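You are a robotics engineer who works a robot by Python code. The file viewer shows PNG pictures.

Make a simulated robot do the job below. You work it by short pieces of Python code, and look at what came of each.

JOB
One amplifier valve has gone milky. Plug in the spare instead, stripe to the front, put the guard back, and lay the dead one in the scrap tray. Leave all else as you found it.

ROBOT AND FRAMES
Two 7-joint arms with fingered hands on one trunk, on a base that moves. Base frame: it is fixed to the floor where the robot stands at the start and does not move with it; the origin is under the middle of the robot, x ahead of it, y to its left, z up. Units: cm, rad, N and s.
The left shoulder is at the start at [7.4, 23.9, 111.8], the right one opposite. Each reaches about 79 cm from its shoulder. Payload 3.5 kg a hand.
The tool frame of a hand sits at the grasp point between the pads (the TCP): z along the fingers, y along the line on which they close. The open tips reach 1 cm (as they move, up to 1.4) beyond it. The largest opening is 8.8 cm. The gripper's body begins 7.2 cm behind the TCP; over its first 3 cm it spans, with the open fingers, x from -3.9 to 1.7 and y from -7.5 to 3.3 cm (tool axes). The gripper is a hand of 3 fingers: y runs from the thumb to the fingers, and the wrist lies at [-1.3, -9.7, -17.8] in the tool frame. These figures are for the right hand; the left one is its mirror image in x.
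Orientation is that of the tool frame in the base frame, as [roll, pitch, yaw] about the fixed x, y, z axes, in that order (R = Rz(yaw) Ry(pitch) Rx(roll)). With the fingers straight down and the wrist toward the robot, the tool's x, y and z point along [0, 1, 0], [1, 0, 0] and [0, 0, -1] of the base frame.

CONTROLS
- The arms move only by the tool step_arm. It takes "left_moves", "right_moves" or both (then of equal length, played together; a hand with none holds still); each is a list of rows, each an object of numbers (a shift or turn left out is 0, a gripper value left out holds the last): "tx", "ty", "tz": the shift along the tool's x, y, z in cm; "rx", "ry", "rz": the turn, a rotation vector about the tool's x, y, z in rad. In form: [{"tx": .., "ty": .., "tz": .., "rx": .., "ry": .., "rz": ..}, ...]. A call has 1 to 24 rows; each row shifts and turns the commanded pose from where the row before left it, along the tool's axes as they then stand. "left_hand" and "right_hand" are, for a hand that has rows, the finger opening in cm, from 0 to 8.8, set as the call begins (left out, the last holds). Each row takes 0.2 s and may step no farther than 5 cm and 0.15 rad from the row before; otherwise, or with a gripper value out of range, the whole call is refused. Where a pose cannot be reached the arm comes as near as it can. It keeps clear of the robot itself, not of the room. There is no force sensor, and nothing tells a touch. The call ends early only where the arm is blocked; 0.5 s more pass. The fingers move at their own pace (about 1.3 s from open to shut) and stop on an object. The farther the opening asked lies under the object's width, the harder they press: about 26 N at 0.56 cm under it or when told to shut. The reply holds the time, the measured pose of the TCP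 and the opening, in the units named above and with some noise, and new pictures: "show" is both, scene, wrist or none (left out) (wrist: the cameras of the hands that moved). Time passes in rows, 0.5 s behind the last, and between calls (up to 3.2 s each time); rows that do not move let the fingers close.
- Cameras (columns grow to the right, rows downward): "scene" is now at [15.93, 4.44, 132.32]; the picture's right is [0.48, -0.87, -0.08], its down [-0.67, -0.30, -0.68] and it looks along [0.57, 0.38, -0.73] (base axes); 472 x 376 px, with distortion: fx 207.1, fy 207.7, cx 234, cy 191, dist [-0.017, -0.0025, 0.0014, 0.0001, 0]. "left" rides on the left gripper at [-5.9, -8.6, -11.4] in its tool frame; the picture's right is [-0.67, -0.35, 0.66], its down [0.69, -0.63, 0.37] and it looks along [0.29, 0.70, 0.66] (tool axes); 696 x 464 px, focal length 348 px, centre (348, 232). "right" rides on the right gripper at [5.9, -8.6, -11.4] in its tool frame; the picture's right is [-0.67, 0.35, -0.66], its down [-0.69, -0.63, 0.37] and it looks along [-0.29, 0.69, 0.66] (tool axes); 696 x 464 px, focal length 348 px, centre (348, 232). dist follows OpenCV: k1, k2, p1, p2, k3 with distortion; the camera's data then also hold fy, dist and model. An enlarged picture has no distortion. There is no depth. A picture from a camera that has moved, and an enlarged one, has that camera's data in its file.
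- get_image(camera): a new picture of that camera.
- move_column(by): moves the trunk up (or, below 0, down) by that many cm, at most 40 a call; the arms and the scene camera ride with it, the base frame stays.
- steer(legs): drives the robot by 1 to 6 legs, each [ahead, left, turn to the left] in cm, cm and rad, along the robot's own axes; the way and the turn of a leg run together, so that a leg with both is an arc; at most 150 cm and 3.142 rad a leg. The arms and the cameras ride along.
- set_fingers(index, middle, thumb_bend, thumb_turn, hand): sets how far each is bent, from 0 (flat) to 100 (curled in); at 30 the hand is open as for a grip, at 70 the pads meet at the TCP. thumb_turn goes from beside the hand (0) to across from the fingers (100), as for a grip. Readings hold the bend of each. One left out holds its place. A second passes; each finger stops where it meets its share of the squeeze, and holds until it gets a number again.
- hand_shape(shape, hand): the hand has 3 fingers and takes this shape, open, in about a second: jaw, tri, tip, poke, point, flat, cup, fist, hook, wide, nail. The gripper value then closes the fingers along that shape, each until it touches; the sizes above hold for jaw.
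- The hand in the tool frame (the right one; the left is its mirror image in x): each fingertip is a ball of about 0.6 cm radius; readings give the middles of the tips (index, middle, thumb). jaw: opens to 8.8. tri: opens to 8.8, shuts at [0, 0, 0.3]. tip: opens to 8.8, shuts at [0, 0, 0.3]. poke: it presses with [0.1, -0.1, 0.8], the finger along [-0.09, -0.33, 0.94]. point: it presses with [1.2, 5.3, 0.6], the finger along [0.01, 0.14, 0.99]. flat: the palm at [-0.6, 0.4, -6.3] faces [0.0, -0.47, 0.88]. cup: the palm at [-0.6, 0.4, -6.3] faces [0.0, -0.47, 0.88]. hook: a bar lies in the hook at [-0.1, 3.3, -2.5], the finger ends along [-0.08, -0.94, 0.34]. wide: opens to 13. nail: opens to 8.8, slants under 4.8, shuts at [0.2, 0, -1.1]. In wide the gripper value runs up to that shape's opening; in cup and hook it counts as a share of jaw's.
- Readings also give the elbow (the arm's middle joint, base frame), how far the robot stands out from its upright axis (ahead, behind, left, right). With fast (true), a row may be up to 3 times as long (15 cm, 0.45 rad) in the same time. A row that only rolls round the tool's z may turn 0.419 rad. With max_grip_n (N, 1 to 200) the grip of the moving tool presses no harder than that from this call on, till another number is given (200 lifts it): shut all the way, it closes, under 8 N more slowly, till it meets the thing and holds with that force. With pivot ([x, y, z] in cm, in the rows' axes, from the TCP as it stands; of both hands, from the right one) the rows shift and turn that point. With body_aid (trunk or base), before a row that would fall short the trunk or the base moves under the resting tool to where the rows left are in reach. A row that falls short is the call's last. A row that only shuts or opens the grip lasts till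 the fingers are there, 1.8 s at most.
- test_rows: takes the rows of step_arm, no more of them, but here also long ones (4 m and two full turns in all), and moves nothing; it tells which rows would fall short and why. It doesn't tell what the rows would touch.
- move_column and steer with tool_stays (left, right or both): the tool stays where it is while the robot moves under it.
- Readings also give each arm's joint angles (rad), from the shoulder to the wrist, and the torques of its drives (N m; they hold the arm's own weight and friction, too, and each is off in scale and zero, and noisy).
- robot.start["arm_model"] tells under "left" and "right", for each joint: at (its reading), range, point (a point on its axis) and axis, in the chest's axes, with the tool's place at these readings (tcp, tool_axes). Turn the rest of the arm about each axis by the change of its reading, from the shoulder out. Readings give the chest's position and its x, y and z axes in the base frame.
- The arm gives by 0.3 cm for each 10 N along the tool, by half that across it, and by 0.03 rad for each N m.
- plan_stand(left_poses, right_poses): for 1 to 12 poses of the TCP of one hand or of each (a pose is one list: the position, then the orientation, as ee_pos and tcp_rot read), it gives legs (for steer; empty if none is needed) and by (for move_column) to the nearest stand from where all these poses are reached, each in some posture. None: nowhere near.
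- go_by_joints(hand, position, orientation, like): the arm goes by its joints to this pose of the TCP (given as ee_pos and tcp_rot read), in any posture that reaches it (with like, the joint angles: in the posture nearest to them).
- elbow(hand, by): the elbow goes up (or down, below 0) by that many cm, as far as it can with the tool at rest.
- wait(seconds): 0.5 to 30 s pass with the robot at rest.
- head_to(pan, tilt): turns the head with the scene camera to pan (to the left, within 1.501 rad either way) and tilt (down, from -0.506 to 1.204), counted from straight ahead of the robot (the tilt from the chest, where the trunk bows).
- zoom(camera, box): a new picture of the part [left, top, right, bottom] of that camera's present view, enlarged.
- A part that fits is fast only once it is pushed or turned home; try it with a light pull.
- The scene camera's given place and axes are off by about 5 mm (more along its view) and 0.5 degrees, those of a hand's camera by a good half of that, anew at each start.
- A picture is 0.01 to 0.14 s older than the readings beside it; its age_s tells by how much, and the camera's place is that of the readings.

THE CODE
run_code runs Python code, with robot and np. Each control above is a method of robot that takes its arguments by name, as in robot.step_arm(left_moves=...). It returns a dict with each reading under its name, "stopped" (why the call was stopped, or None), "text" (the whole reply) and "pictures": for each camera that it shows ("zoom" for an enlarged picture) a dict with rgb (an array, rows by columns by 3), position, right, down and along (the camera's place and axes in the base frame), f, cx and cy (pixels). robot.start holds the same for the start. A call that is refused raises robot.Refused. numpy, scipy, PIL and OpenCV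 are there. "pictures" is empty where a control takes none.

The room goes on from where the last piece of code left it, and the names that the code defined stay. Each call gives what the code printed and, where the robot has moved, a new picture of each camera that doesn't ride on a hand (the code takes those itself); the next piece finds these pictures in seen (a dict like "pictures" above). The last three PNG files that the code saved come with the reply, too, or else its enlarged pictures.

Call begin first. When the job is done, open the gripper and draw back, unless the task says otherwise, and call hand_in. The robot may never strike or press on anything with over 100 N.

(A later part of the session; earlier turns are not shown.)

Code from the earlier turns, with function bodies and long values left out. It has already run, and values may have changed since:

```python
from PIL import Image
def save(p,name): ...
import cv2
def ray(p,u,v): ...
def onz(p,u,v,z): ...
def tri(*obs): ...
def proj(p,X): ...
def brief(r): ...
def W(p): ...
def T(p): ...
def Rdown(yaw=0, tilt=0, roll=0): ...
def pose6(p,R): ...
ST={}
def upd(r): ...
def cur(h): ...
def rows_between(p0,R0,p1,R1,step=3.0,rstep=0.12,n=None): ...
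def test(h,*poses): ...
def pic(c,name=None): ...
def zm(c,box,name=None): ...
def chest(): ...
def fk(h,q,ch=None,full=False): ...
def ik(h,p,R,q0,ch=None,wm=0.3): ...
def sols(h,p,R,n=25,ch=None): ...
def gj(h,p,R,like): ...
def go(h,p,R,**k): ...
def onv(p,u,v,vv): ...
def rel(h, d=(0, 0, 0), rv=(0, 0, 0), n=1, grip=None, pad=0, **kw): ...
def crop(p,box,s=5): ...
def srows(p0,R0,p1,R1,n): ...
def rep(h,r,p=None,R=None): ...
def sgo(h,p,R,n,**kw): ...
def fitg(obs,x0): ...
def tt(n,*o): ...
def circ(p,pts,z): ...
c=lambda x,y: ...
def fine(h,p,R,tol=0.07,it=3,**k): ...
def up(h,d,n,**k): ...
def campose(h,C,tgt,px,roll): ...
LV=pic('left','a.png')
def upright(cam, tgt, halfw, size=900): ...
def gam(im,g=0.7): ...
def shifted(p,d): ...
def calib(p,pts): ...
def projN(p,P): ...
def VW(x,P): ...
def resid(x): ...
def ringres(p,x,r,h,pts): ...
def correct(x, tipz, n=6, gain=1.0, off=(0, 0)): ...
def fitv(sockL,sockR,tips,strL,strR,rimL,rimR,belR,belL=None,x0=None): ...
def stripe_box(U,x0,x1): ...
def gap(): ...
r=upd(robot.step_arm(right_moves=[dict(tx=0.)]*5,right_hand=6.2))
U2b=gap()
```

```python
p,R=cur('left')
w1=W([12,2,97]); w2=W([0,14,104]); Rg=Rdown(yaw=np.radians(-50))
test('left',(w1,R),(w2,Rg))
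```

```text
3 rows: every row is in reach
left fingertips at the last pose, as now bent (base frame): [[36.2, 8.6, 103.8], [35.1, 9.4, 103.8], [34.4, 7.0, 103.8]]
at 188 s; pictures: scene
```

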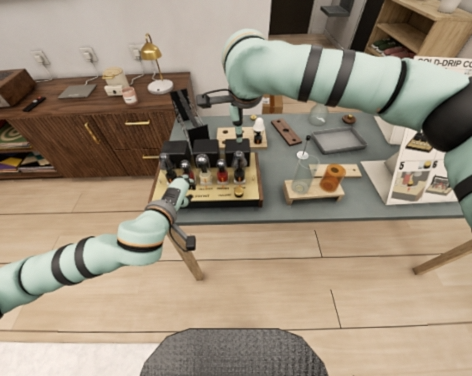

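```python
go('left',w1,R,step=2); go('left',w2,Rg,step=2.5,grip=3.6)
go('right',W([40,10,104]),Rdown())
print(ST['left_joint angles'],T(ST['left_elbow']))
r=upd(robot.steer(legs=[[21.5,0,0]])); print(T(list(r['robot x, y, heading'][:2])+[0]),r['robot x, y, heading']); rep('left',r); rep('right',r)
Rg=Rdown(yaw=np.radians(-68))
go('left',W([9.8,40.7,100]),Rg)
print(ST['left_joint angles'],T(ST['left_elbow']))
L15=pic('left','a.png'); ZG=zm('scene',[140,100,260,215],'b.png')
```

```text
left at [11.94  1.82 97.2 ] err [-0.06 -0.18  0.2 ] rot [0.001, 0.004, -0.001] open 1.0
left at [ -0.1   14.52 103.6 ] err [-0.1   0.52 -0.4 ] rot [0.009, -0.007, 0.001] open 3.42
right at [ 39.88  10.14 104.19] err [-0.12  0.14  0.19] rot [0.004, -0.008, 0.004] open 6.31
[1.283, 1.164, -0.717, 1.4, 2.147, -1.471, 0.04] [-21.66 -16.92 112.31]
[ 23.64 -25.03   0.  ] [66.86, -24.92, 1.777]
left t 195.9 at [  0.27  35.88 103.55] open 3.42 
right t 195.9 at [ 40.22  31.38 104.16] open 6.31 
left at [ 9.93 40.57 99.93] err [ 0.13 -0.13 -0.07] rot [0.001, 0.004, 0.001] open 3.42
[1.431, 0.812, -0.766, 1.108, 2.143, -1.58, -0.194] [-12.19  10.33 111.05]
at 198 s; pictures: scene, a.png, b.png
```

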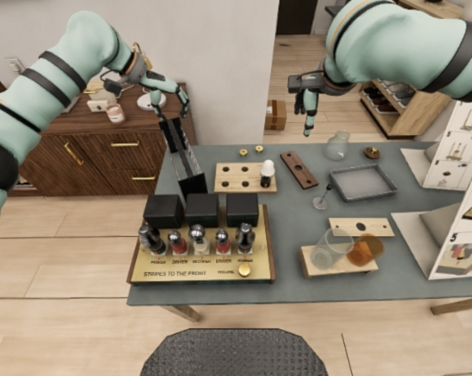

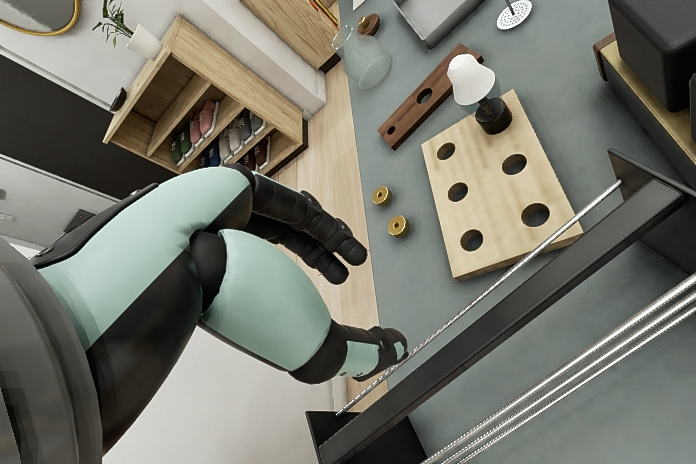

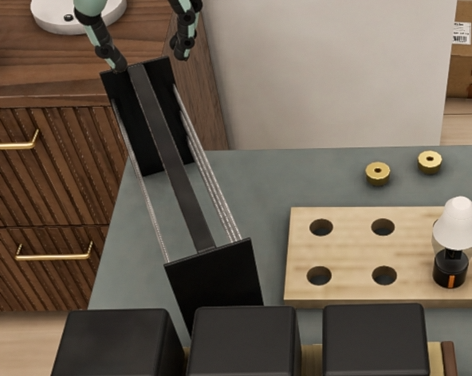

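```python
A1=zm('left',[580,130,696,230]); B1=zm('left',[285,385,401,464])
go('left',W([9.2,40.4,94]),Rg)
A2=zm('left',[580,50,696,150]); B2=zm('left',[225,385,341,464])
Image.fromarray(gam(np.vstack([np.hstack([A1['rgb'],B1['rgb']]),np.hstack([A2['rgb'],B2['rgb']])]))).save('a.png')
pic('left','b.png')
```

```text
left at [ 9.19 40.21 94.41] err [-0.01 -0.19  0.41] rot [0.001, 0.0, -0.001] open 3.42
at 199 s; pictures: scene, a.png, b.png
```

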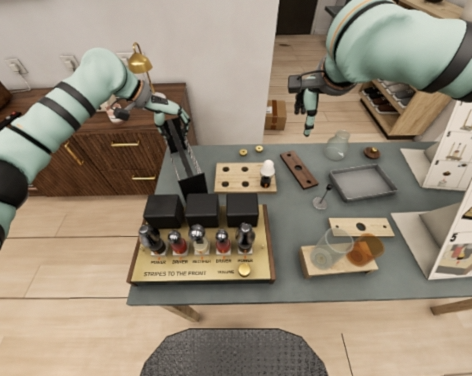

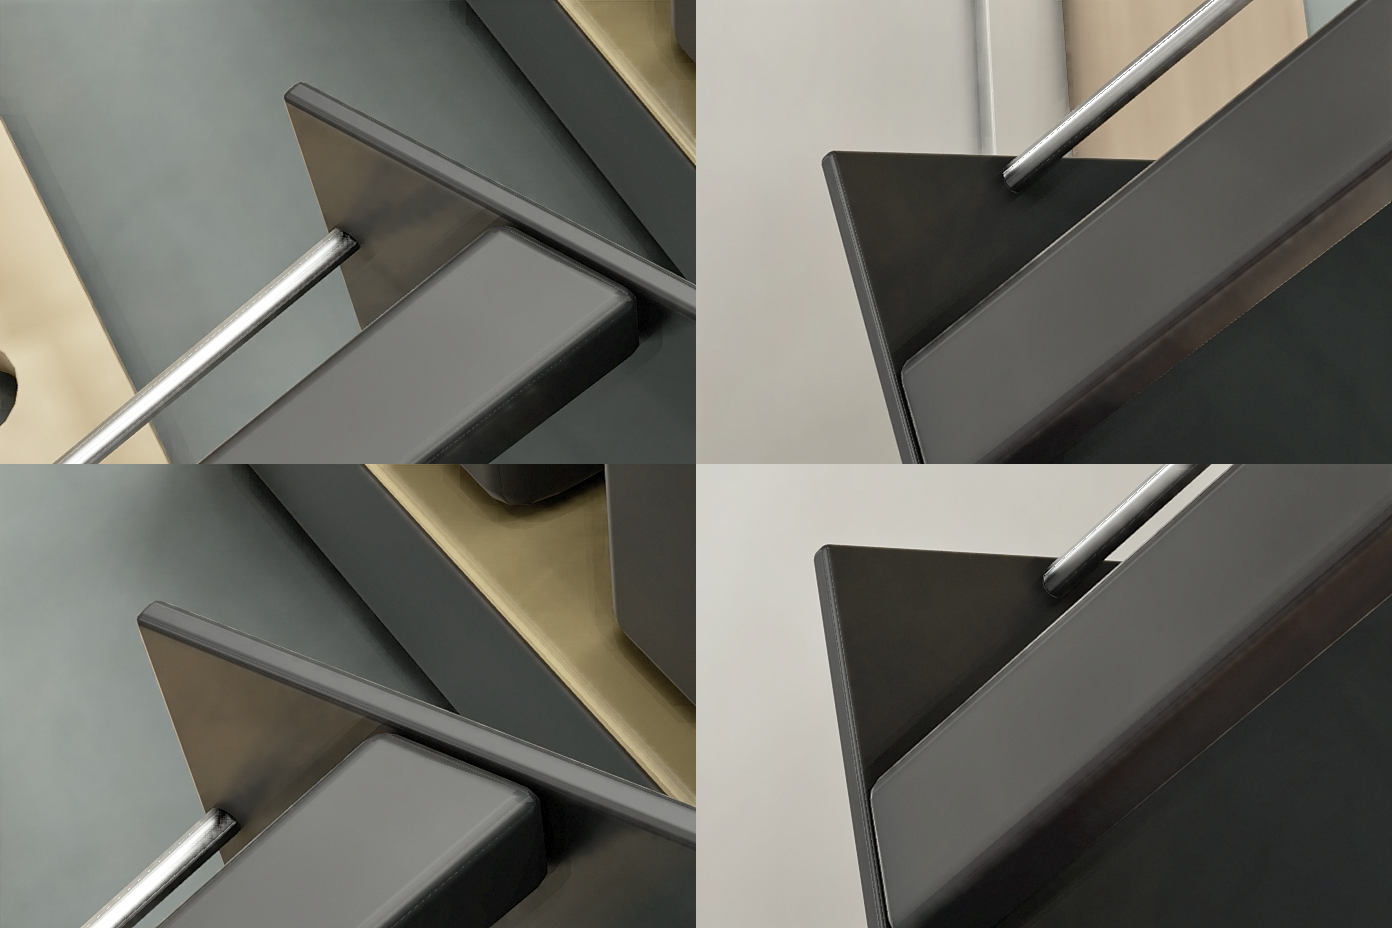

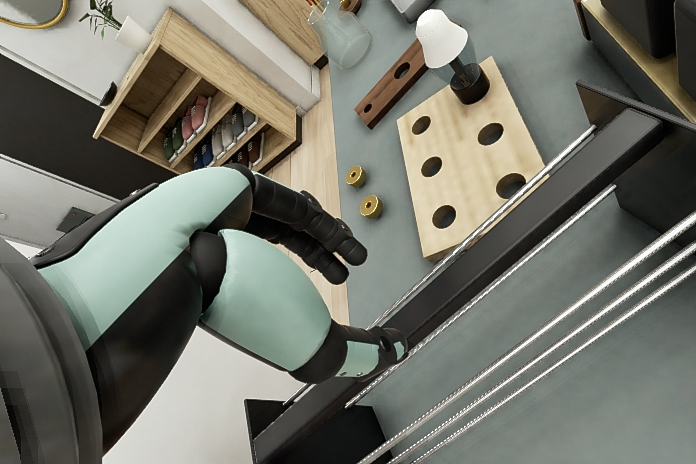

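```python
tt('RBT',(A1,294,91),(A2,149,611-464)); tt('LBT',(B1,829-696,157),(B2,822-696,551-464))
tt('bRB',(A1,500,229),(A2,384,738-464)); tt('bRF',(A1,626,294),(A2,527,795-464)); tt('bLB',(B1,906-696,368),(B2,876-696,787-464))
for z in (90.4,90.7):
    rb=T(onz(A2,384,274,z)); rf=T(onz(A2,527,331,z)); lb=T(onz(B2,180,323,z))
    cen=(rb+lb)/2+(rf-rb)/2; d=rb-lb; print(z,cen,np.degrees(np.arctan2(d[1],d[0])),np.linalg.norm(d),np.linalg.norm(rf-rb))
    d=T(onz(A2,149,147,z))-T(onz(B2,126,87,z)); print('  plates',np.linalg.norm(d),np.degrees(np.arctan2(d[1],d[0])))
```

```text
RBT [17.53 29.19 90.35] [0.08, 0.08]
LBT [ 7.07 53.78 90.72] [0.06, 0.06]
bRB [14.9  28.31 90.13] [0.07, 0.07]
bRF [13.66 27.78 90.14] [0.08, 0.08]
bLB [ 4.62 52.4  90.76] [0.06, 0.06]
90.4 [ 9.05 40.42 90.4 ] -67.56004604851522 26.49194473359334 1.3079709316093904
  plates 27.057872974675615 -67.40613970602764
90.7 [ 8.94 40.25 90.7 ] -67.5600460485152 25.97620278550262 1.2825075130835744
  plates 26.531113604630015 -67.40613970602764
at 199 s; pictures: none, as the robot has not moved
```

```python
Rg=Rdown(yaw=np.radians(-70))
sgo('left',W([9.12,40.3,91.5]),Rg,4)
sgo('left',W([9.12,40.3,89.95]),Rg,4)
a=pic('left')
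r=upd(robot.step_arm(left_moves=[dict(tx=0.)]*8,left_hand=0,max_grip_n=200)); rep('left',r); print(r['left_fingertips'],r['left_bend'])
b=pic('left')
up('left',(0,0,1.2),6)
def track(p):
    # right bar end in the left picture, by template
    return p
ims=[a['rgb'],b['rgb'],pic('left')['rgb']]
r=upd(robot.wait(seconds=1.5)); ims.append(pic('left')['rgb'])
Image.fromarray(gam(np.vstack([np.hstack(ims[:2]),np.hstack(ims[2:])]))).save('a.png')
```

```text
left t 200.1 at [ 8.92 40.4  91.29] err [-0.2   0.1  -0.21] rot [-0.001, 0.0, 0.002] open 3.42 
left t 201.2 at [ 9.16 40.32 90.12] err [0.04 0.02 0.17] rot [-0.001, 0.0, 0.002] open 3.42 
left t 203.9 at [ 9.15 40.37 90.09] open 0.91 
[[-0.61, 1.07, 0.3], [0.75, 1.06, 0.28], [-0.08, -1.08, 0.23]] [65.0, 65.0, 65.0, 100.0]
left t 206.2 at [ 9.47 40.27 91.15] open 0.85 
   tq [21.16, 6.82, 6.49, 2.72, 0.86, 0.82, 0.06]
at 208 s; pictures: scene, a.png
```

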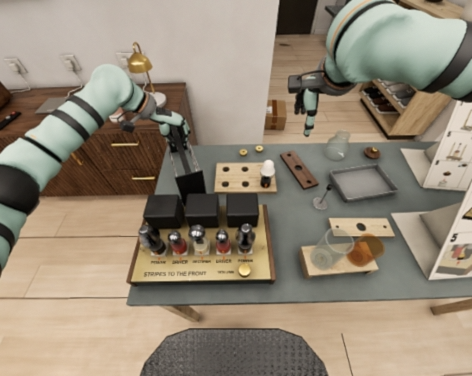

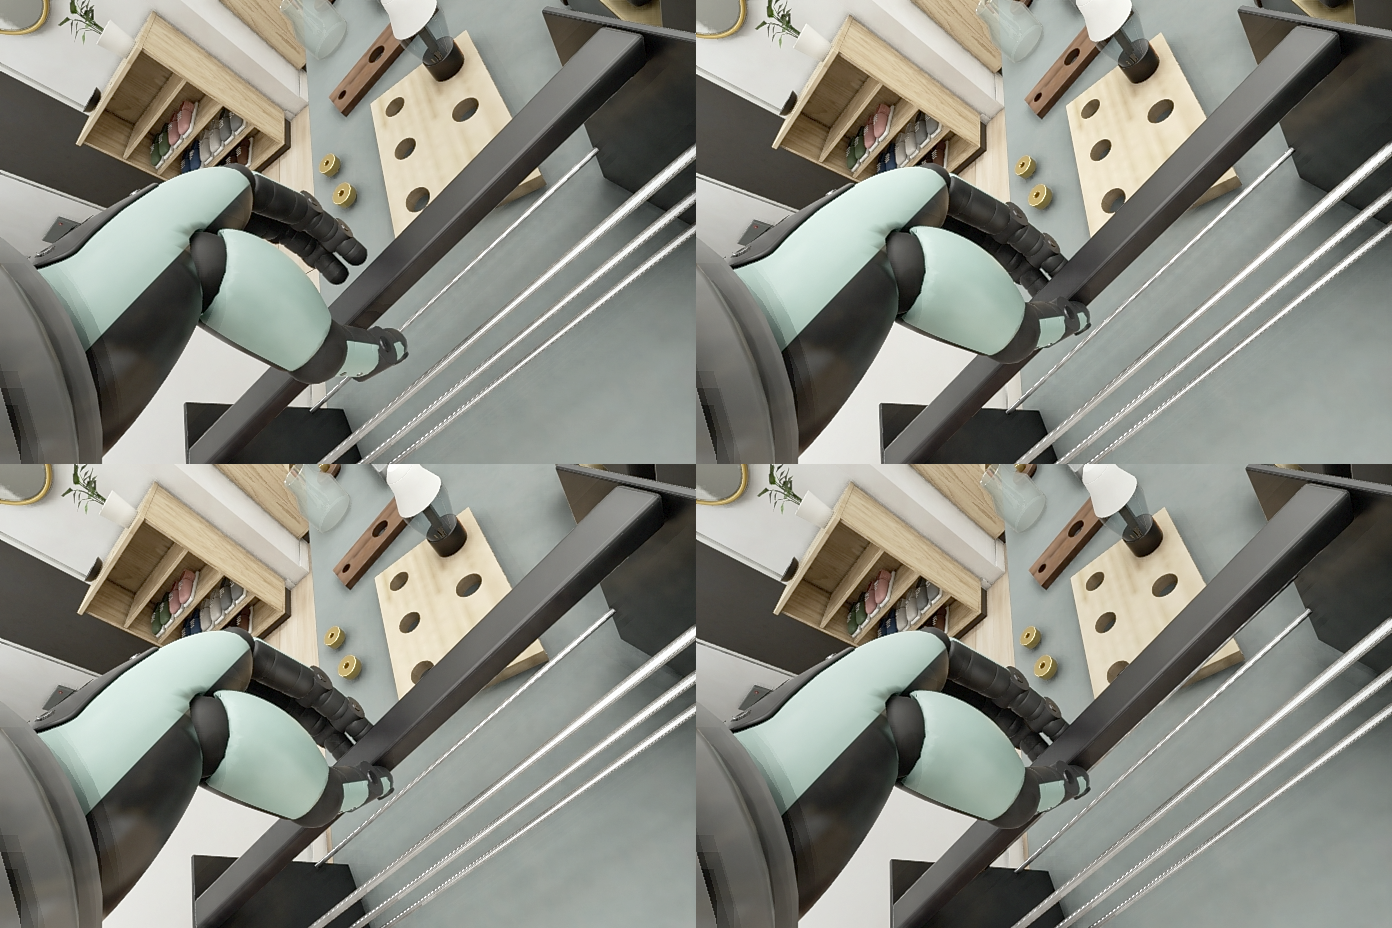

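```python
def tm(ref,im,uv,w=10,s=30):
    u,v=uv; g=lambda a: cv2.cvtColor(a,cv2.COLOR_RGB2GRAY).astype(np.float32)
    t=g(ref)[max(0,v-w):v+w+1,u-w:u+w+1]; y0=max(0,v-w-s); x0=u-w-s
    res=cv2.matchTemplate(g(im)[y0:v+w+s+1,x0:u+w+s+1],t,cv2.TM_CCOEFF_NORMED)
    _,m,_,l=cv2.minMaxLoc(res); return (l[0]+x0-(u-w), l[1]+y0-max(0,v-w), round(m,2))
ref=pic('left')['rgb']
for i in range(6):
    r=upd(robot.wait(seconds=0.5)); im=pic('left')['rgb']
    print(r['time_s'],tm(ref,im,(603,22)),tm(ref,im,(195,396)),tm(ref,im,(612,146)))
```

```text
208.2 (28, 30, 0.87) (-2, -27, 0.99) (25, 15, 0.89)
208.7 (16, -12, 0.49) (24, 0, 0.79) (-30, -30, 0.52)
209.2 (7, 25, 0.32) (21, 10, 0.8) (30, 23, 0.66)
209.8 (30, 30, 0.78) (-2, -28, 0.99) (28, 16, 0.89)
210.3 (-9, -3, 0.97) (-2, 12, 0.99) (-14, -5, 0.94)
210.8 (-8, -4, 0.96) (-1, 10, 0.99) (-12, -5, 0.94)
at 211 s; pictures: scene
```

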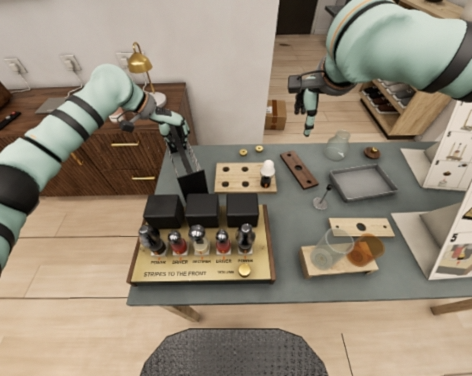

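```python
up('left',(0,0,-1.35),3)
r=upd(robot.wait(seconds=0.5)); print(r['left_fingertips'],r['left_bend'],r['left_joint torques'])
L16=pic('left','a.png'); ZG=zm('scene',[140,100,260,215],'b.png')
```

```text
left t 211.7 at [ 9.51 40.23 90.09] open 0.85 
   tq [17.56, 5.25, 3.96, 2.39, 0.51, -0.1, 0.04]
[[-0.62, 1.06, 0.32], [0.8, 1.0, 0.26], [-0.2, -1.2, 0.25]] [66.0, 67.0, 65.0, 100.0] [16.77, 5.94, 3.81, 2.13, 0.29, -0.22, 0.05]
at 212 s; pictures: scene, a.png, b.png
```

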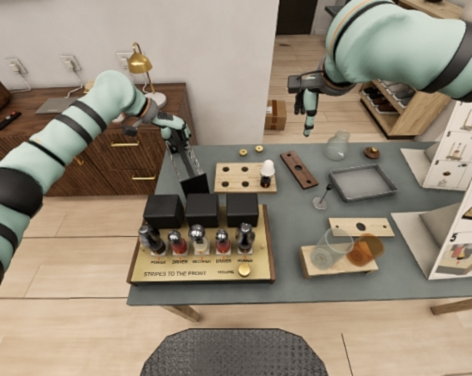

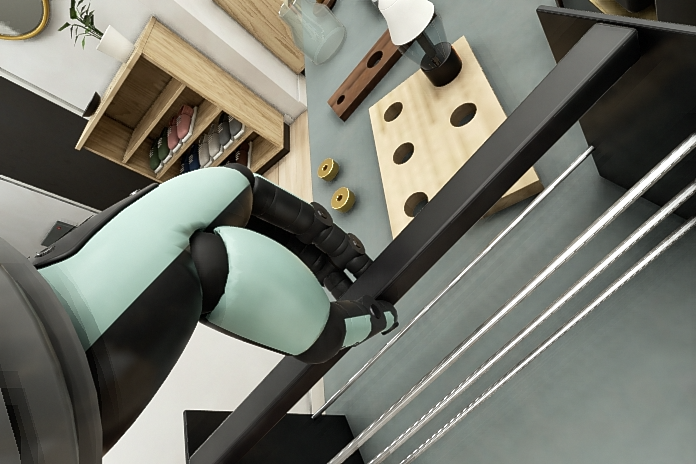

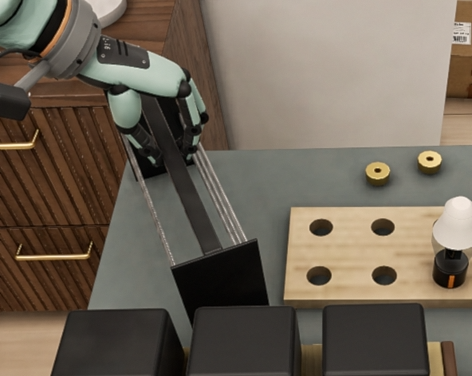

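```python
r=upd(robot.step_arm(left_moves=[dict(tx=0.)]*4,left_hand=2.6)); rep('left',r); print(r['left_fingertips'],r['left_bend'])
a=pic('left')
r=upd(robot.step_arm(left_moves=[dict(tx=0.)]*6,left_hand=0.95)); rep('left',r); print(r['left_fingertips'],r['left_bend'],r['left_joint torques'])
b=pic('left')
Image.fromarray(gam(np.hstack([a['rgb'],b['rgb']]))).save('a.png')
```

```text
left t 214.0 at [ 9.34 40.28 89.93] open 2.54 
[[-0.5, 1.86, 0.36], [0.91, 1.93, 0.27], [-0.06, -2.05, 0.22]] [58.0, 58.0, 59.0, 100.0]
left t 216.0 at [ 9.36 40.33 89.92] open 1.15 
[[-0.59, 1.24, 0.38], [0.87, 1.23, 0.28], [0.04, -1.13, 0.23]] [64.0, 65.0, 65.0, 100.0] [18.92, 6.36, 4.79, 2.85, 0.57, 0.29, 0.08]
at 216 s; pictures: scene, a.png
```

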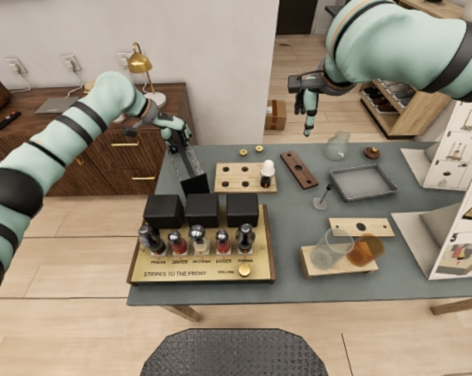

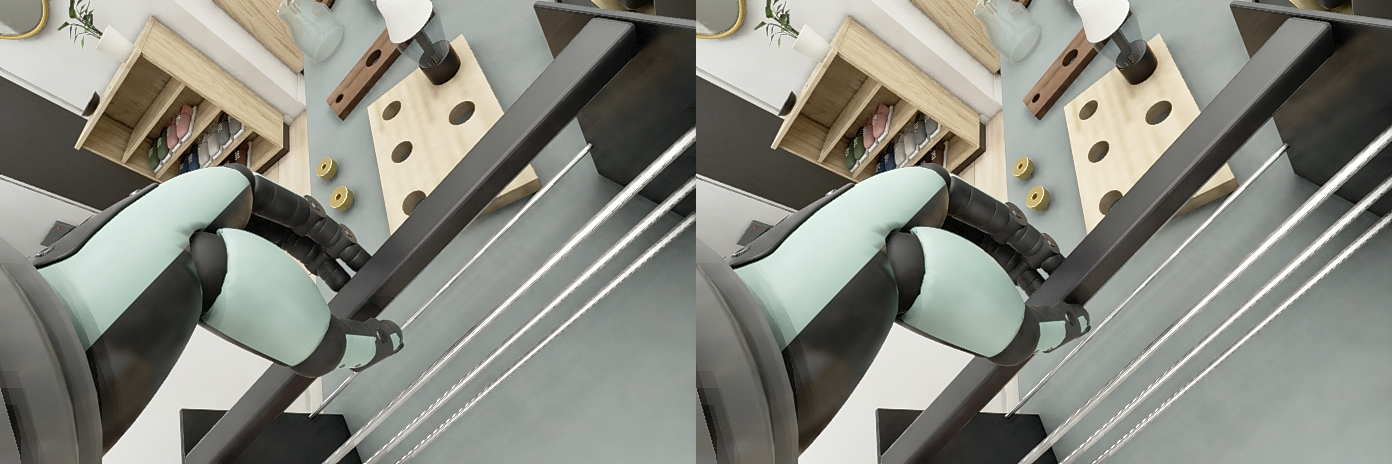

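```python
up('left',(0,0,0.9),4)
ref=pic('left')['rgb']
def watch(n,ref,pts):
    for i in range(n):
        r=upd(robot.wait(seconds=0.5)); im=pic('left')['rgb']
        o=[tm(ref,im,uv) for uv in pts]; print(r['time_s'],o,r['left_opening'])
        if max(abs(o[1][0]),abs(o[1][1]))>14: print('rocking'); return False
    return True
Image.fromarray(gam(np.hstack([b['rgb'],ref]))).save('a.png')
watch(7,ref,[(598,20),(185,403),(598,146)])
print(ST['left_joint torques'])
pic('left','b.png')
```

```text
left t 217.3 at [ 9.31 40.25 90.82] open 1.07 
   tq [21.51, 6.69, 6.38, 2.83, 0.85, 0.87, 0.09]
217.8 [(-4, -3, 0.75), (3, 9, 1.0), (-1, -2, 0.97)] 1.12
218.3 [(-8, 4, 0.77), (-3, 15, 1.0), (-5, 5, 0.95)] 1.04
rocking
[21.62, 6.47, 6.48, 2.88, 0.89, 0.8, 0.07]
at 218 s; pictures: scene, a.png, b.png
```

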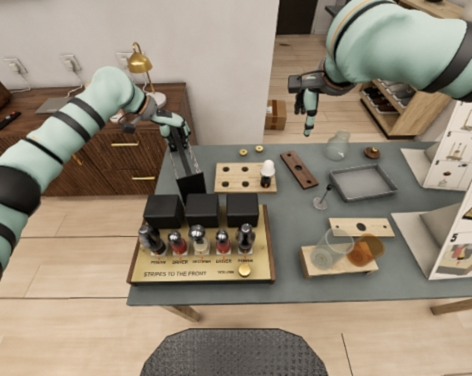

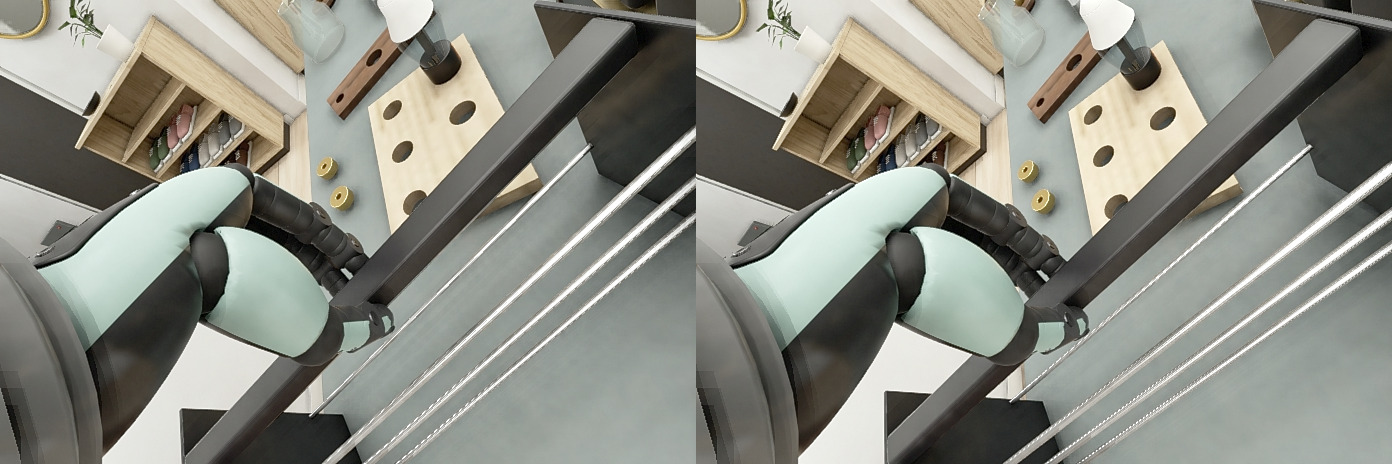

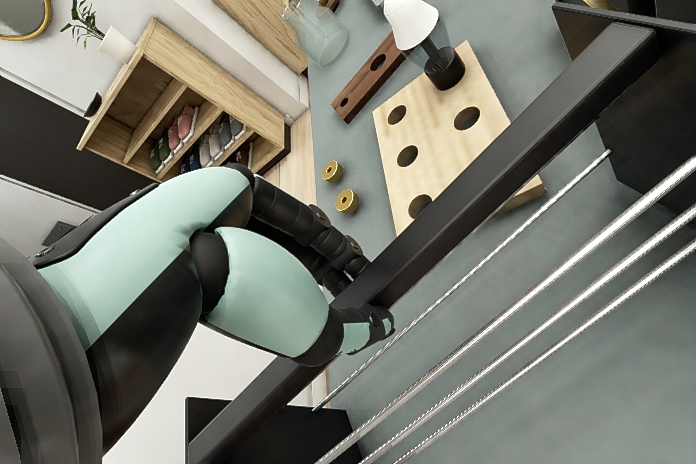

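```python
ref=pic('left')['rgb']
for i in range(8):
    r=upd(robot.wait(seconds=0.5)); im=pic('left')['rgb']
    o=[tm(ref,im,uv) for uv in [(612,24),(187,398),(607,152)]]; print(r['time_s'],o,r['left_opening'],r['left_bend'],r['left_joint torques'][4:6])
    if max(abs(o[1][0]),abs(o[1][1]))>24: break
pic('left','b.png')
```

```text
218.8 [(-6, 0, 0.99), (-2, 6, 0.99), (-10, -2, 0.96)] 1.1 [65.0, 66.0, 65.0, 100.0] [0.87, 0.81]
219.3 [(-3, -5, 0.99), (6, 1, 0.99), (0, -6, 0.94)] 1.04 [65.0, 65.0, 65.0, 100.0] [0.89, 0.81]
219.8 [(5, 0, 0.95), (3, -2, 1.0), (1, -3, 0.98)] 1.02 [65.0, 66.0, 66.0, 100.0] [0.86, 0.79]
220.3 [(8, 21, 0.96), (14, 1, 0.98), (0, 6, 0.93)] 1.17 [65.0, 66.0, 65.0, 100.0] [0.55, 0.25]
220.8 [(8, 27, 0.95), (16, 1, 0.99), (0, 9, 0.98)] 1.07 [69.0, 68.0, 65.0, 100.0] [0.07, -0.06]
221.3 [(9, 27, 0.95), (17, 1, 0.98), (1, 10, 0.94)] 0.92 [70.0, 68.0, 66.0, 100.0] [0.05, 0.04]
221.8 [(9, 27, 0.96), (17, 2, 0.99), (1, 9, 0.96)] 1.08 [70.0, 67.0, 65.0, 100.0] [0.0, -0.01]
222.4 [(8, 28, 0.95), (17, 1, 0.99), (0, 10, 0.97)] 0.68 [70.0, 67.0, 67.0, 100.0] [-0.09, -0.24]
at 222 s; pictures: scene, b.png
```

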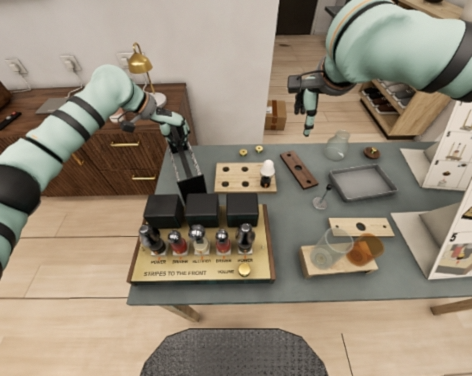

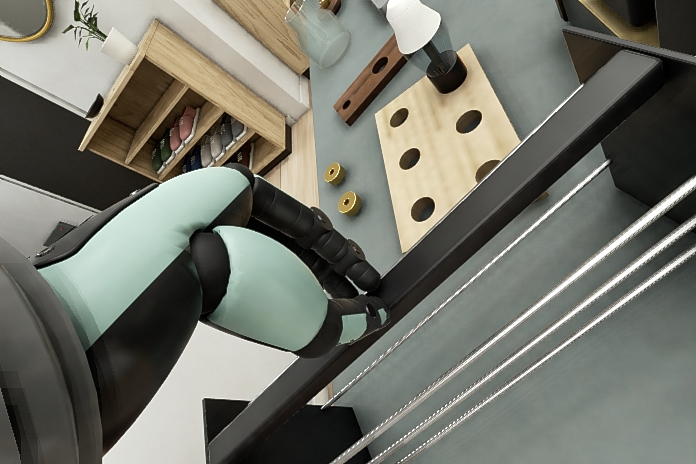

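```python
r=upd(robot.step_arm(left_moves=[dict(tx=0.)]*4,left_hand=3.2)); rep('left',r)
up('left',(0,0,3.3),3)
A2=zm('left',[580,50,696,150]); B2=zm('left',[225,385,341,464])
Image.fromarray(gam(np.hstack([A2['rgb'],B2['rgb']]))).save('a.png')
ZG=zm('scene',[140,100,260,215],'b.png')
```

```text
left t 223.9 at [ 9.23 40.37 90.71] open 3.19 
left t 224.9 at [ 9.3  40.04 94.08] open 3.19 
   tq [19.0, 6.1, 5.01, 2.24, 0.49, 0.29, 0.03]
at 225 s; pictures: scene, a.png, b.png
```

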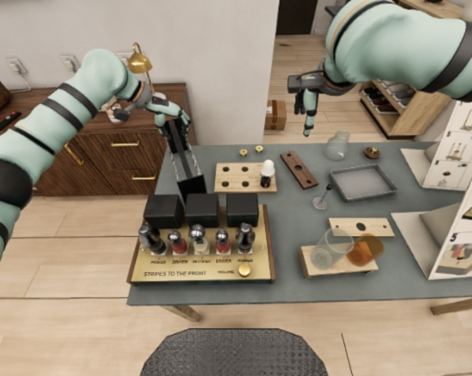

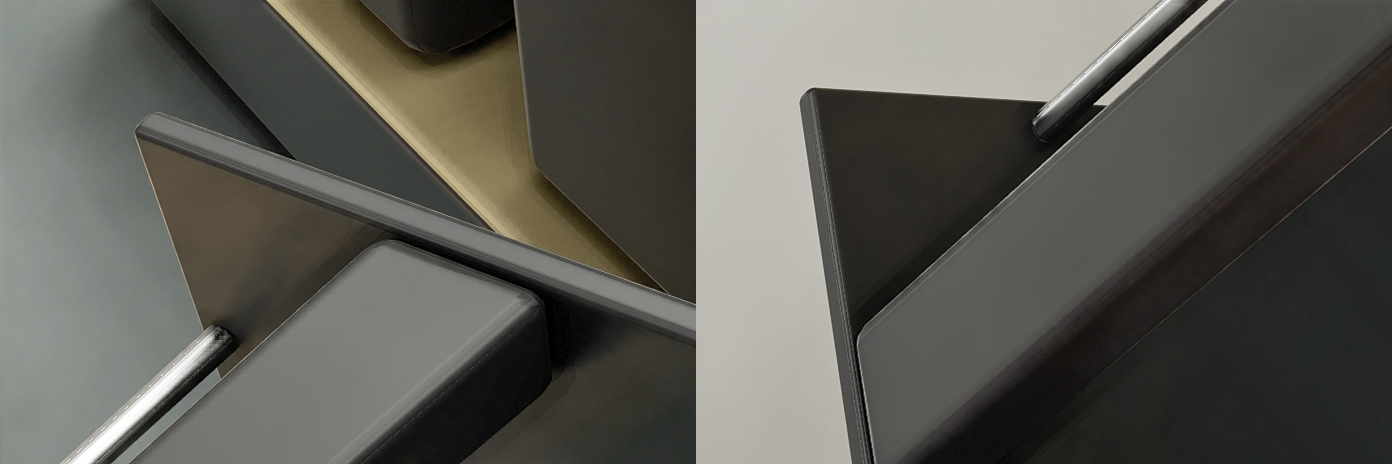

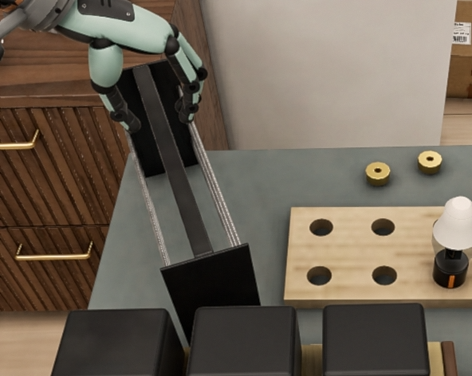

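```python
def barpose(rb,rf,lb,z=90.4):
    rb=T(onz(A2,*rb,z)); rf=T(onz(A2,*rf,z)); lb=T(onz(B2,*lb,z))
    cen=(rb+lb)/2+(rf-rb)/2; d=rb-lb; a=np.degrees(np.arctan2(d[1],d[0])); print(cen,a,np.linalg.norm(d)); return cen,a
cen,a=barpose((383,245),(529,299),(167,338))
for z in (91,91.5,92,92.5,93): print(z,proj(LV,W([17.35,12,z+0.0])))
Image.fromarray(crop(LV,(300,160,400,260),6)).save('c.png')
Rg=Rdown(yaw=np.radians(a)); tg=cen+0.12*np.array([np.cos(np.radians(a)),np.sin(np.radians(a)),0])
sgo('left',W([tg[0],tg[1],91.3]),Rg,4)
sgo('left',W([tg[0],tg[1],89.85]),Rg,4)
r=upd(robot.step_arm(left_moves=[dict(tx=0.)]*7,left_hand=0)); rep('left',r); print(r['left_fingertips'],r['left_bend'])
b0=r['left_bend']
r=upd(robot.set_fingers(index=b0[0]+1,middle=b0[1]+1,thumb_bend=b0[2]+1,hand='left')); print(r['text'])
pic('left','a.png')
```

```text
[ 9.26 39.84 90.4 ] -68.97689189693365 26.32032507863952
91 [343.2  199.78]
91.5 [337.7  194.99]
92 [332.18 190.17]
92.5 [326.62 185.33]
93 [321.04 180.46]
left t 225.9 at [ 9.34 39.99 91.09] err [ 0.04  0.27 -0.21] rot [-0.001, 0.002, 0.003] open 3.19 
left t 227.0 at [ 9.27 39.65 90.1 ] err [-0.02 -0.08  0.25] rot [-0.003, 0.003, 0.002] open 3.19 
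left t 229.5 at [ 9.24 39.69 90.08] open 0.98 
[[-0.56, 1.1, 0.25], [0.85, 1.13, 0.28], [-0.1, -1.15, 0.22]] [66.0, 66.0, 64.0, 100.0]
time_s: 230.9
left_ee_pos: [38.5, 35.16, 89.89]
left_tcp_rot: [-3.136, 0.004, 2.161]
left_opening: 1.18
left_shape: fingers
left_bend: [63.0, 63.0, 62.0, 100.0]
left_fingertips: [[-0.63, 1.28, 0.32], [0.91, 1.32, 0.39], [0.12, -1.33, 0.06]]
left_joint angles: [1.255, 0.771, -0.777, 1.121, 2.033, -1.417, -0.354]
left_joint torques: [18.57, 6.06, 5.42, 2.58, 0.48, 0.66, 0.05]
left_elbow: [23.65, 0.63, 105.65]
right_ee_pos: [70.76, 33.76, 104.08]
right_tcp_rot: [-3.138, 0.004, -2.918]
right_opening: 6.31
right_shape: jaw
right_bend: [42.0, 42.0, 41.0, 99.0]
right_fingertips: [[0.51, 3.72, 0.29], [-0.88, 3.69, 0.33], [0.0, -3.87, 0.34]]
right_joint angles: [1.723, 1.115, -1.203, 1.911, 1.698, -1.682, 1.71]
right_joint torques: [11.32, 4.37, 8.33, -0.77, -0.27, -0.02, -0.1]
right_elbow: [100.66, 14.69, 120.15]
trunk travel left (down, up): [-20.4, 25.1]
robot x, y, heading: [66.89, -24.91, 1.777]
stands out: [68.2, 25.7, 43.0, 48.9]
chest position: [67.5, -20.93, 112.73]
chest axes: [[-0.2074, 0.9609, -0.1832], [-0.9779, -0.2086, 0.0133], [-0.0254, 0.1819, 0.983]]
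head pan, tilt: [0.0, 0.75]
at 231 s; pictures: scene, c.png, a.png
```

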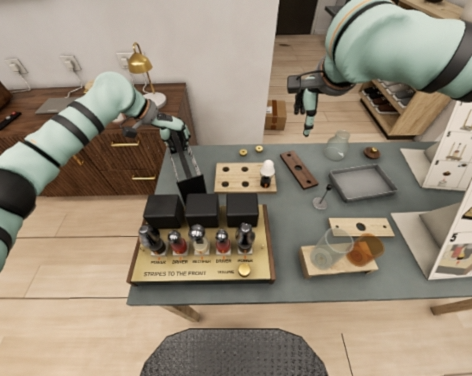

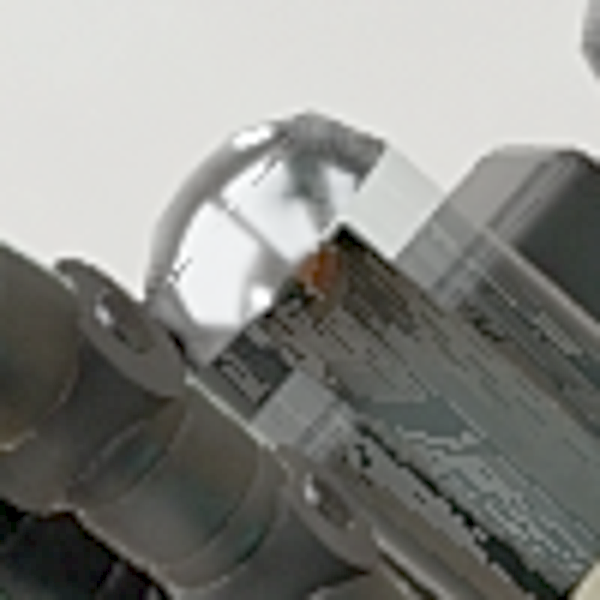

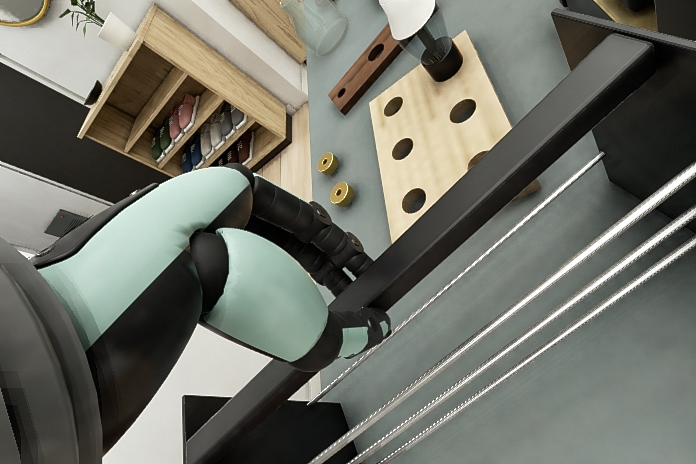

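```python
r=upd(robot.step_arm(left_moves=[dict(tx=0.)]*4,left_hand=2.3)); rep('left',r); print(r['left_shape'],r['left_fingertips'])
up('left',(0,0,-1.25),4)
z1=zm('scene',[152,112,214,162]); 
r=upd(robot.step_arm(left_moves=[dict(tx=0.)]*3,left_hand=1.3)); rep('left',r); print(r['left_fingertips'])
z2=zm('scene',[152,112,214,162]); 
Image.fromarray(gam(np.hstack([z1['rgb'],z2['rgb']]))).save('a.png'); zm('left',[290,220,470,400],'b.png')
```

```text
left t 232.6 at [ 9.27 39.76 90.  ] open 2.27 
jaw [[-0.5, 1.79, 0.4], [0.88, 1.83, 0.3], [0.02, -1.84, 0.22]]
left t 233.7 at [ 9.33 39.77 88.75] open 2.31 
   tq [18.03, 5.93, 4.96, 2.62, 0.36, 0.4, 0.07]
left t 235.4 at [ 9.31 39.69 88.63] open 1.15 
[[-0.47, 1.01, 0.34], [0.95, 0.88, 0.37], [-0.02, -1.05, 0.12]]
at 235 s; pictures: scene, a.png, b.png
```

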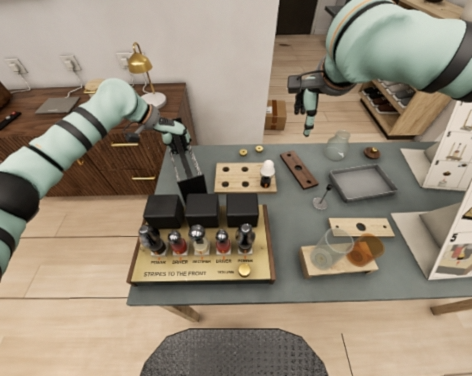

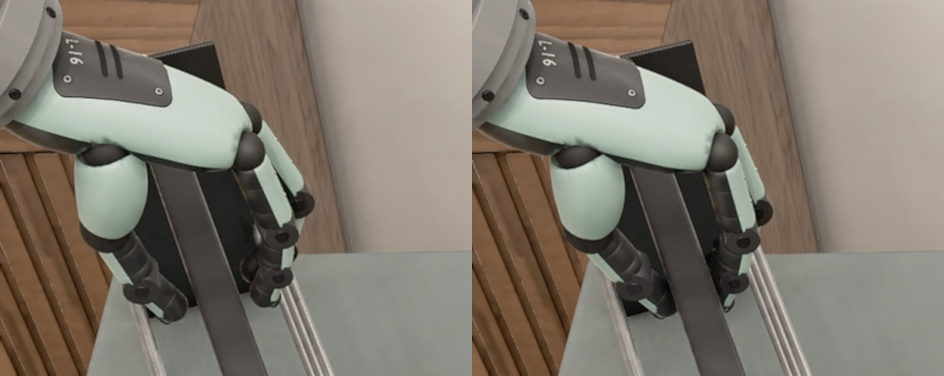

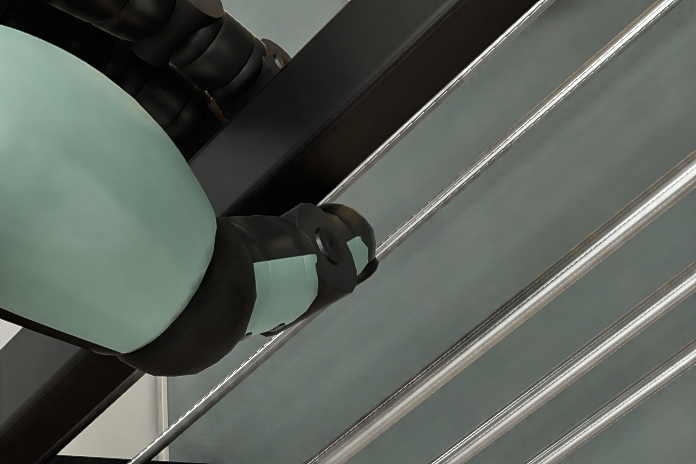

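```python
r=upd(robot.step_arm(left_moves=[dict(ty=0.1,tz=0.3)]*3)); rep('left',r); print(r['left_joint torques'])
z1=zm('scene',[152,112,214,162]); 
r=upd(robot.step_arm(left_moves=[dict(tx=0.)]*5,left_hand=0)); rep('left',r); print(r['left_fingertips'],r['left_bend'],r['left_joint torques'])
z2=zm('scene',[152,112,214,162]); 
Image.fromarray(gam(np.hstack([z1['rgb'],z2['rgb']]))).save('a.png'); zm('left',[290,220,470,400],'b.png'); Lc0=pic('left','c.png')
```

```text
left t 236.5 at [ 9.55 39.84 87.96] open 1.37 
[17.9, 6.23, 5.03, 2.44, 0.32, 0.47, 0.08]
left t 239.3 at [ 9.55 39.82 87.89] open 0.21 
[[-0.48, 0.25, 0.2], [0.69, 0.04, -0.03], [0.06, -0.35, 0.09]] [71.0, 73.0, 69.0, 100.0] [20.8, 6.82, 6.61, 3.0, 0.91, 0.79, 0.1]
at 239 s; pictures: scene, a.png, b.png, c.png
```

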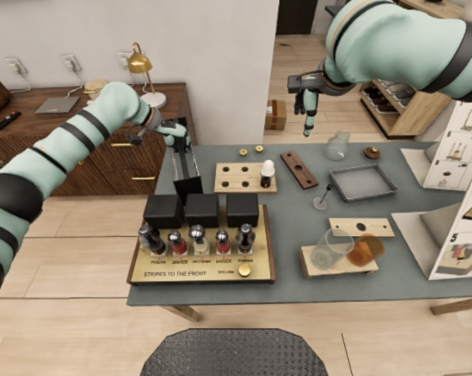

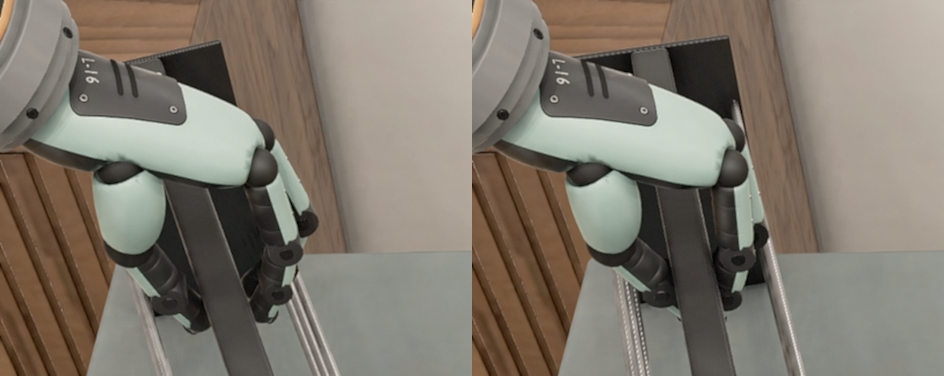

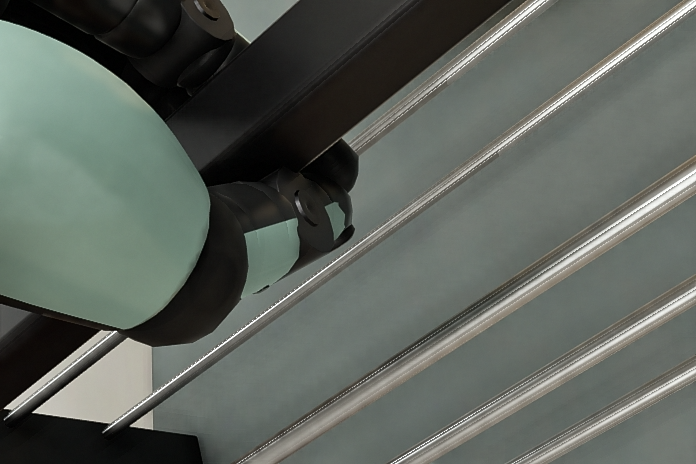

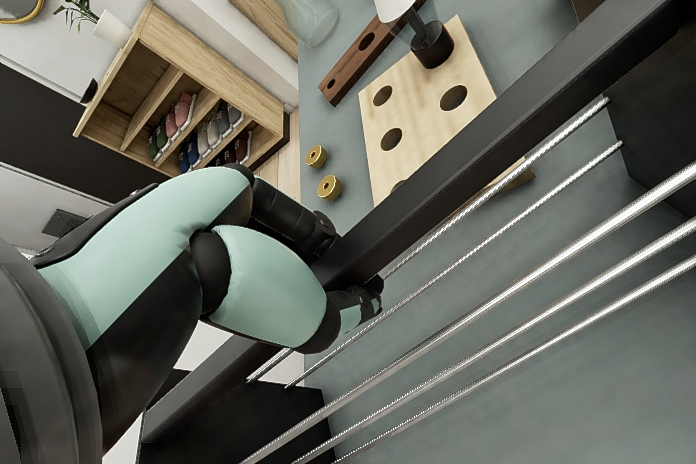

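```python
up('left',(0,0,1.0),5)
ref=pic('left')['rgb']
for i in range(8):
    r=upd(robot.wait(seconds=0.5)); im=pic('left')['rgb']
    o=[tm(ref,im,uv) for uv in [(608,100),(287,386),(622,143)]]; print(r['time_s'],o,r['left_opening'],r['left_bend'],r['left_joint torques'][4:6])
    if max(abs(o[1][0]),abs(o[1][1]))>24: break
Lc=pic('left'); Image.fromarray(gam(Lc['rgb'],0.6)).save('a.png'); ZG=zm('scene',[140,100,260,215]); Image.fromarray(gam(ZG['rgb'],0.6)).save('b.png')
```

```text
left t 241.3 at [ 9.68 39.82 88.99] open 0.0 
   tq [20.95, 6.1, 6.6, 2.76, 0.77, 0.84, 0.07]
241.8 [(0, -4, 0.91), (1, -4, 0.99), (1, -5, 0.96)] 0.1 [72.0, 74.0, 71.0, 100.0] [0.76, 0.83]
242.3 [(3, -6, 0.92), (3, -5, 0.99), (3, -6, 0.94)] 0.1 [71.0, 74.0, 71.0, 100.0] [0.74, 0.88]
242.8 [(4, -7, 0.93), (3, -5, 0.98), (4, -7, 0.95)] 0.1 [71.0, 74.0, 71.0, 100.0] [0.8, 0.82]
243.3 [(4, -7, 0.95), (4, -5, 0.97), (3, -6, 0.95)] 0.1 [71.0, 74.0, 71.0, 100.0] [0.79, 0.84]
243.9 [(4, -7, 0.95), (4, -5, 0.97), (3, -6, 0.95)] 0.1 [71.0, 74.0, 71.0, 100.0] [0.78, 0.81]
244.4 [(4, -7, 0.95), (3, -5, 0.97), (3, -6, 0.95)] 0.1 [71.0, 74.0, 71.0, 100.0] [0.79, 0.88]
244.9 [(-3, -8, 0.95), (4, 0, 0.97), (-1, -9, 0.94)] 0.1 [71.0, 74.0, 71.0, 100.0] [0.77, 0.88]
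245.4 [(-3, -8, 0.93), (4, -1, 0.97), (-1, -9, 0.96)] 0.1 [71.0, 74.0, 71.0, 100.0] [0.79, 0.81]
at 245 s; pictures: scene, a.png, b.png
```

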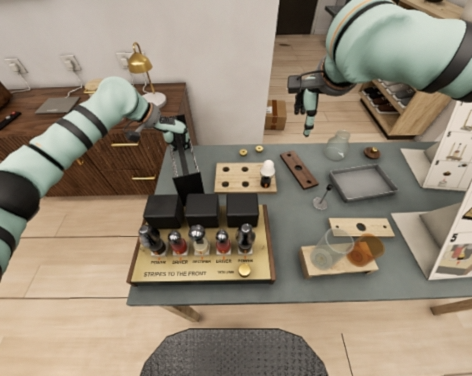

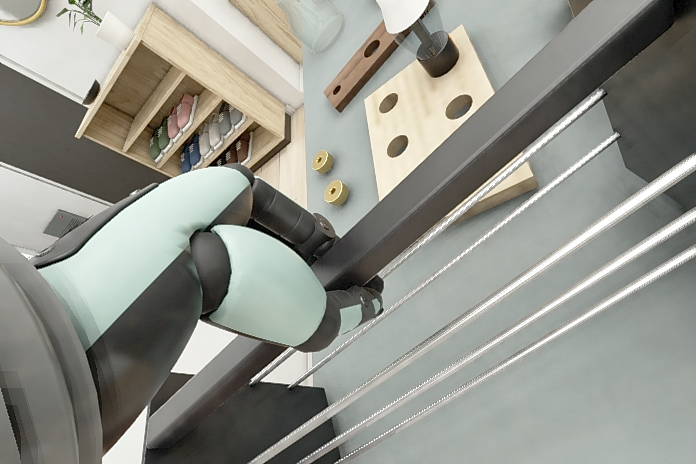

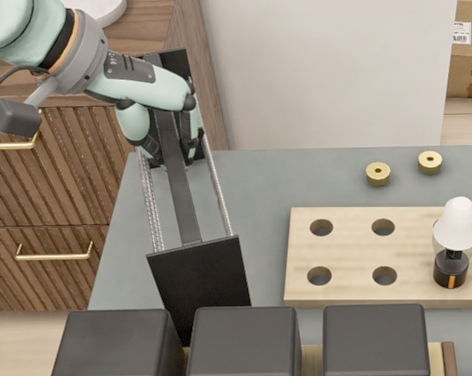

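```python
r=upd(robot.set_fingers(index=73,middle=75,thumb_bend=72,hand='left')); print(r['left_bend'],r['left_fingertips'],r['left_opening'])
for i in range(8):
    r=upd(robot.wait(seconds=0.5)); im=pic('left')['rgb']
    o=[tm(ref,im,uv) for uv in [(608,100),(287,386),(622,143)]]; print(r['time_s'],o,r['left_opening'],r['left_bend'],r['left_joint torques'][4:6])
    if max(abs(o[1][0]),abs(o[1][1]))>24: break
Lc=pic('left'); Image.fromarray(gam(Lc['rgb'],0.6)).save('a.png'); ZG=zm('scene',[150,110,230,205]); Image.fromarray(gam(ZG['rgb'],0.6)).resize((944,752),Image.BICUBIC).save('b.png')
```

```text
[72.0, 75.0, 67.0, 100.0] [[-0.54, -0.05, 0.08], [0.85, -0.48, -0.35], [0.06, -0.9, 0.14]] 0.0
247.1 [(-2, 14, 0.86), (6, -8, 0.92), (-15, -28, 0.93)] 0.0 [72.0, 75.0, 68.0, 100.0] [0.77, 0.85]
247.6 [(-28, -25, 0.89), (10, 9, 0.91), (-23, -27, 0.91)] 0.0 [71.0, 74.0, 68.0, 100.0] [0.88, 0.77]
248.1 [(-23, 5, 0.58), (-15, 9, 0.85), (-18, -10, 0.48)] 0.0 [72.0, 76.0, 68.0, 100.0] [0.8, 0.78]
248.6 [(28, 11, 0.57), (13, 22, 0.63), (21, -8, 0.94)] 0.0 [71.0, 73.0, 69.0, 100.0] [0.87, 0.83]
249.1 [(-26, -24, 0.5), (-8, 11, 0.84), (30, 17, 0.52)] 0.0 [71.0, 76.0, 69.0, 100.0] [0.77, 0.86]
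249.6 [(9, 8, 0.87), (-15, 7, 0.64), (-4, -18, 0.61)] 0.0 [71.0, 76.0, 69.0, 100.0] [0.88, 0.84]
250.1 [(-30, -17, 0.56), (3, 25, 0.86), (18, 28, 0.5)] 0.0 [70.0, 74.0, 69.0, 100.0] [0.79, 0.98]
at 251 s; pictures: scene, a.png, b.png
```

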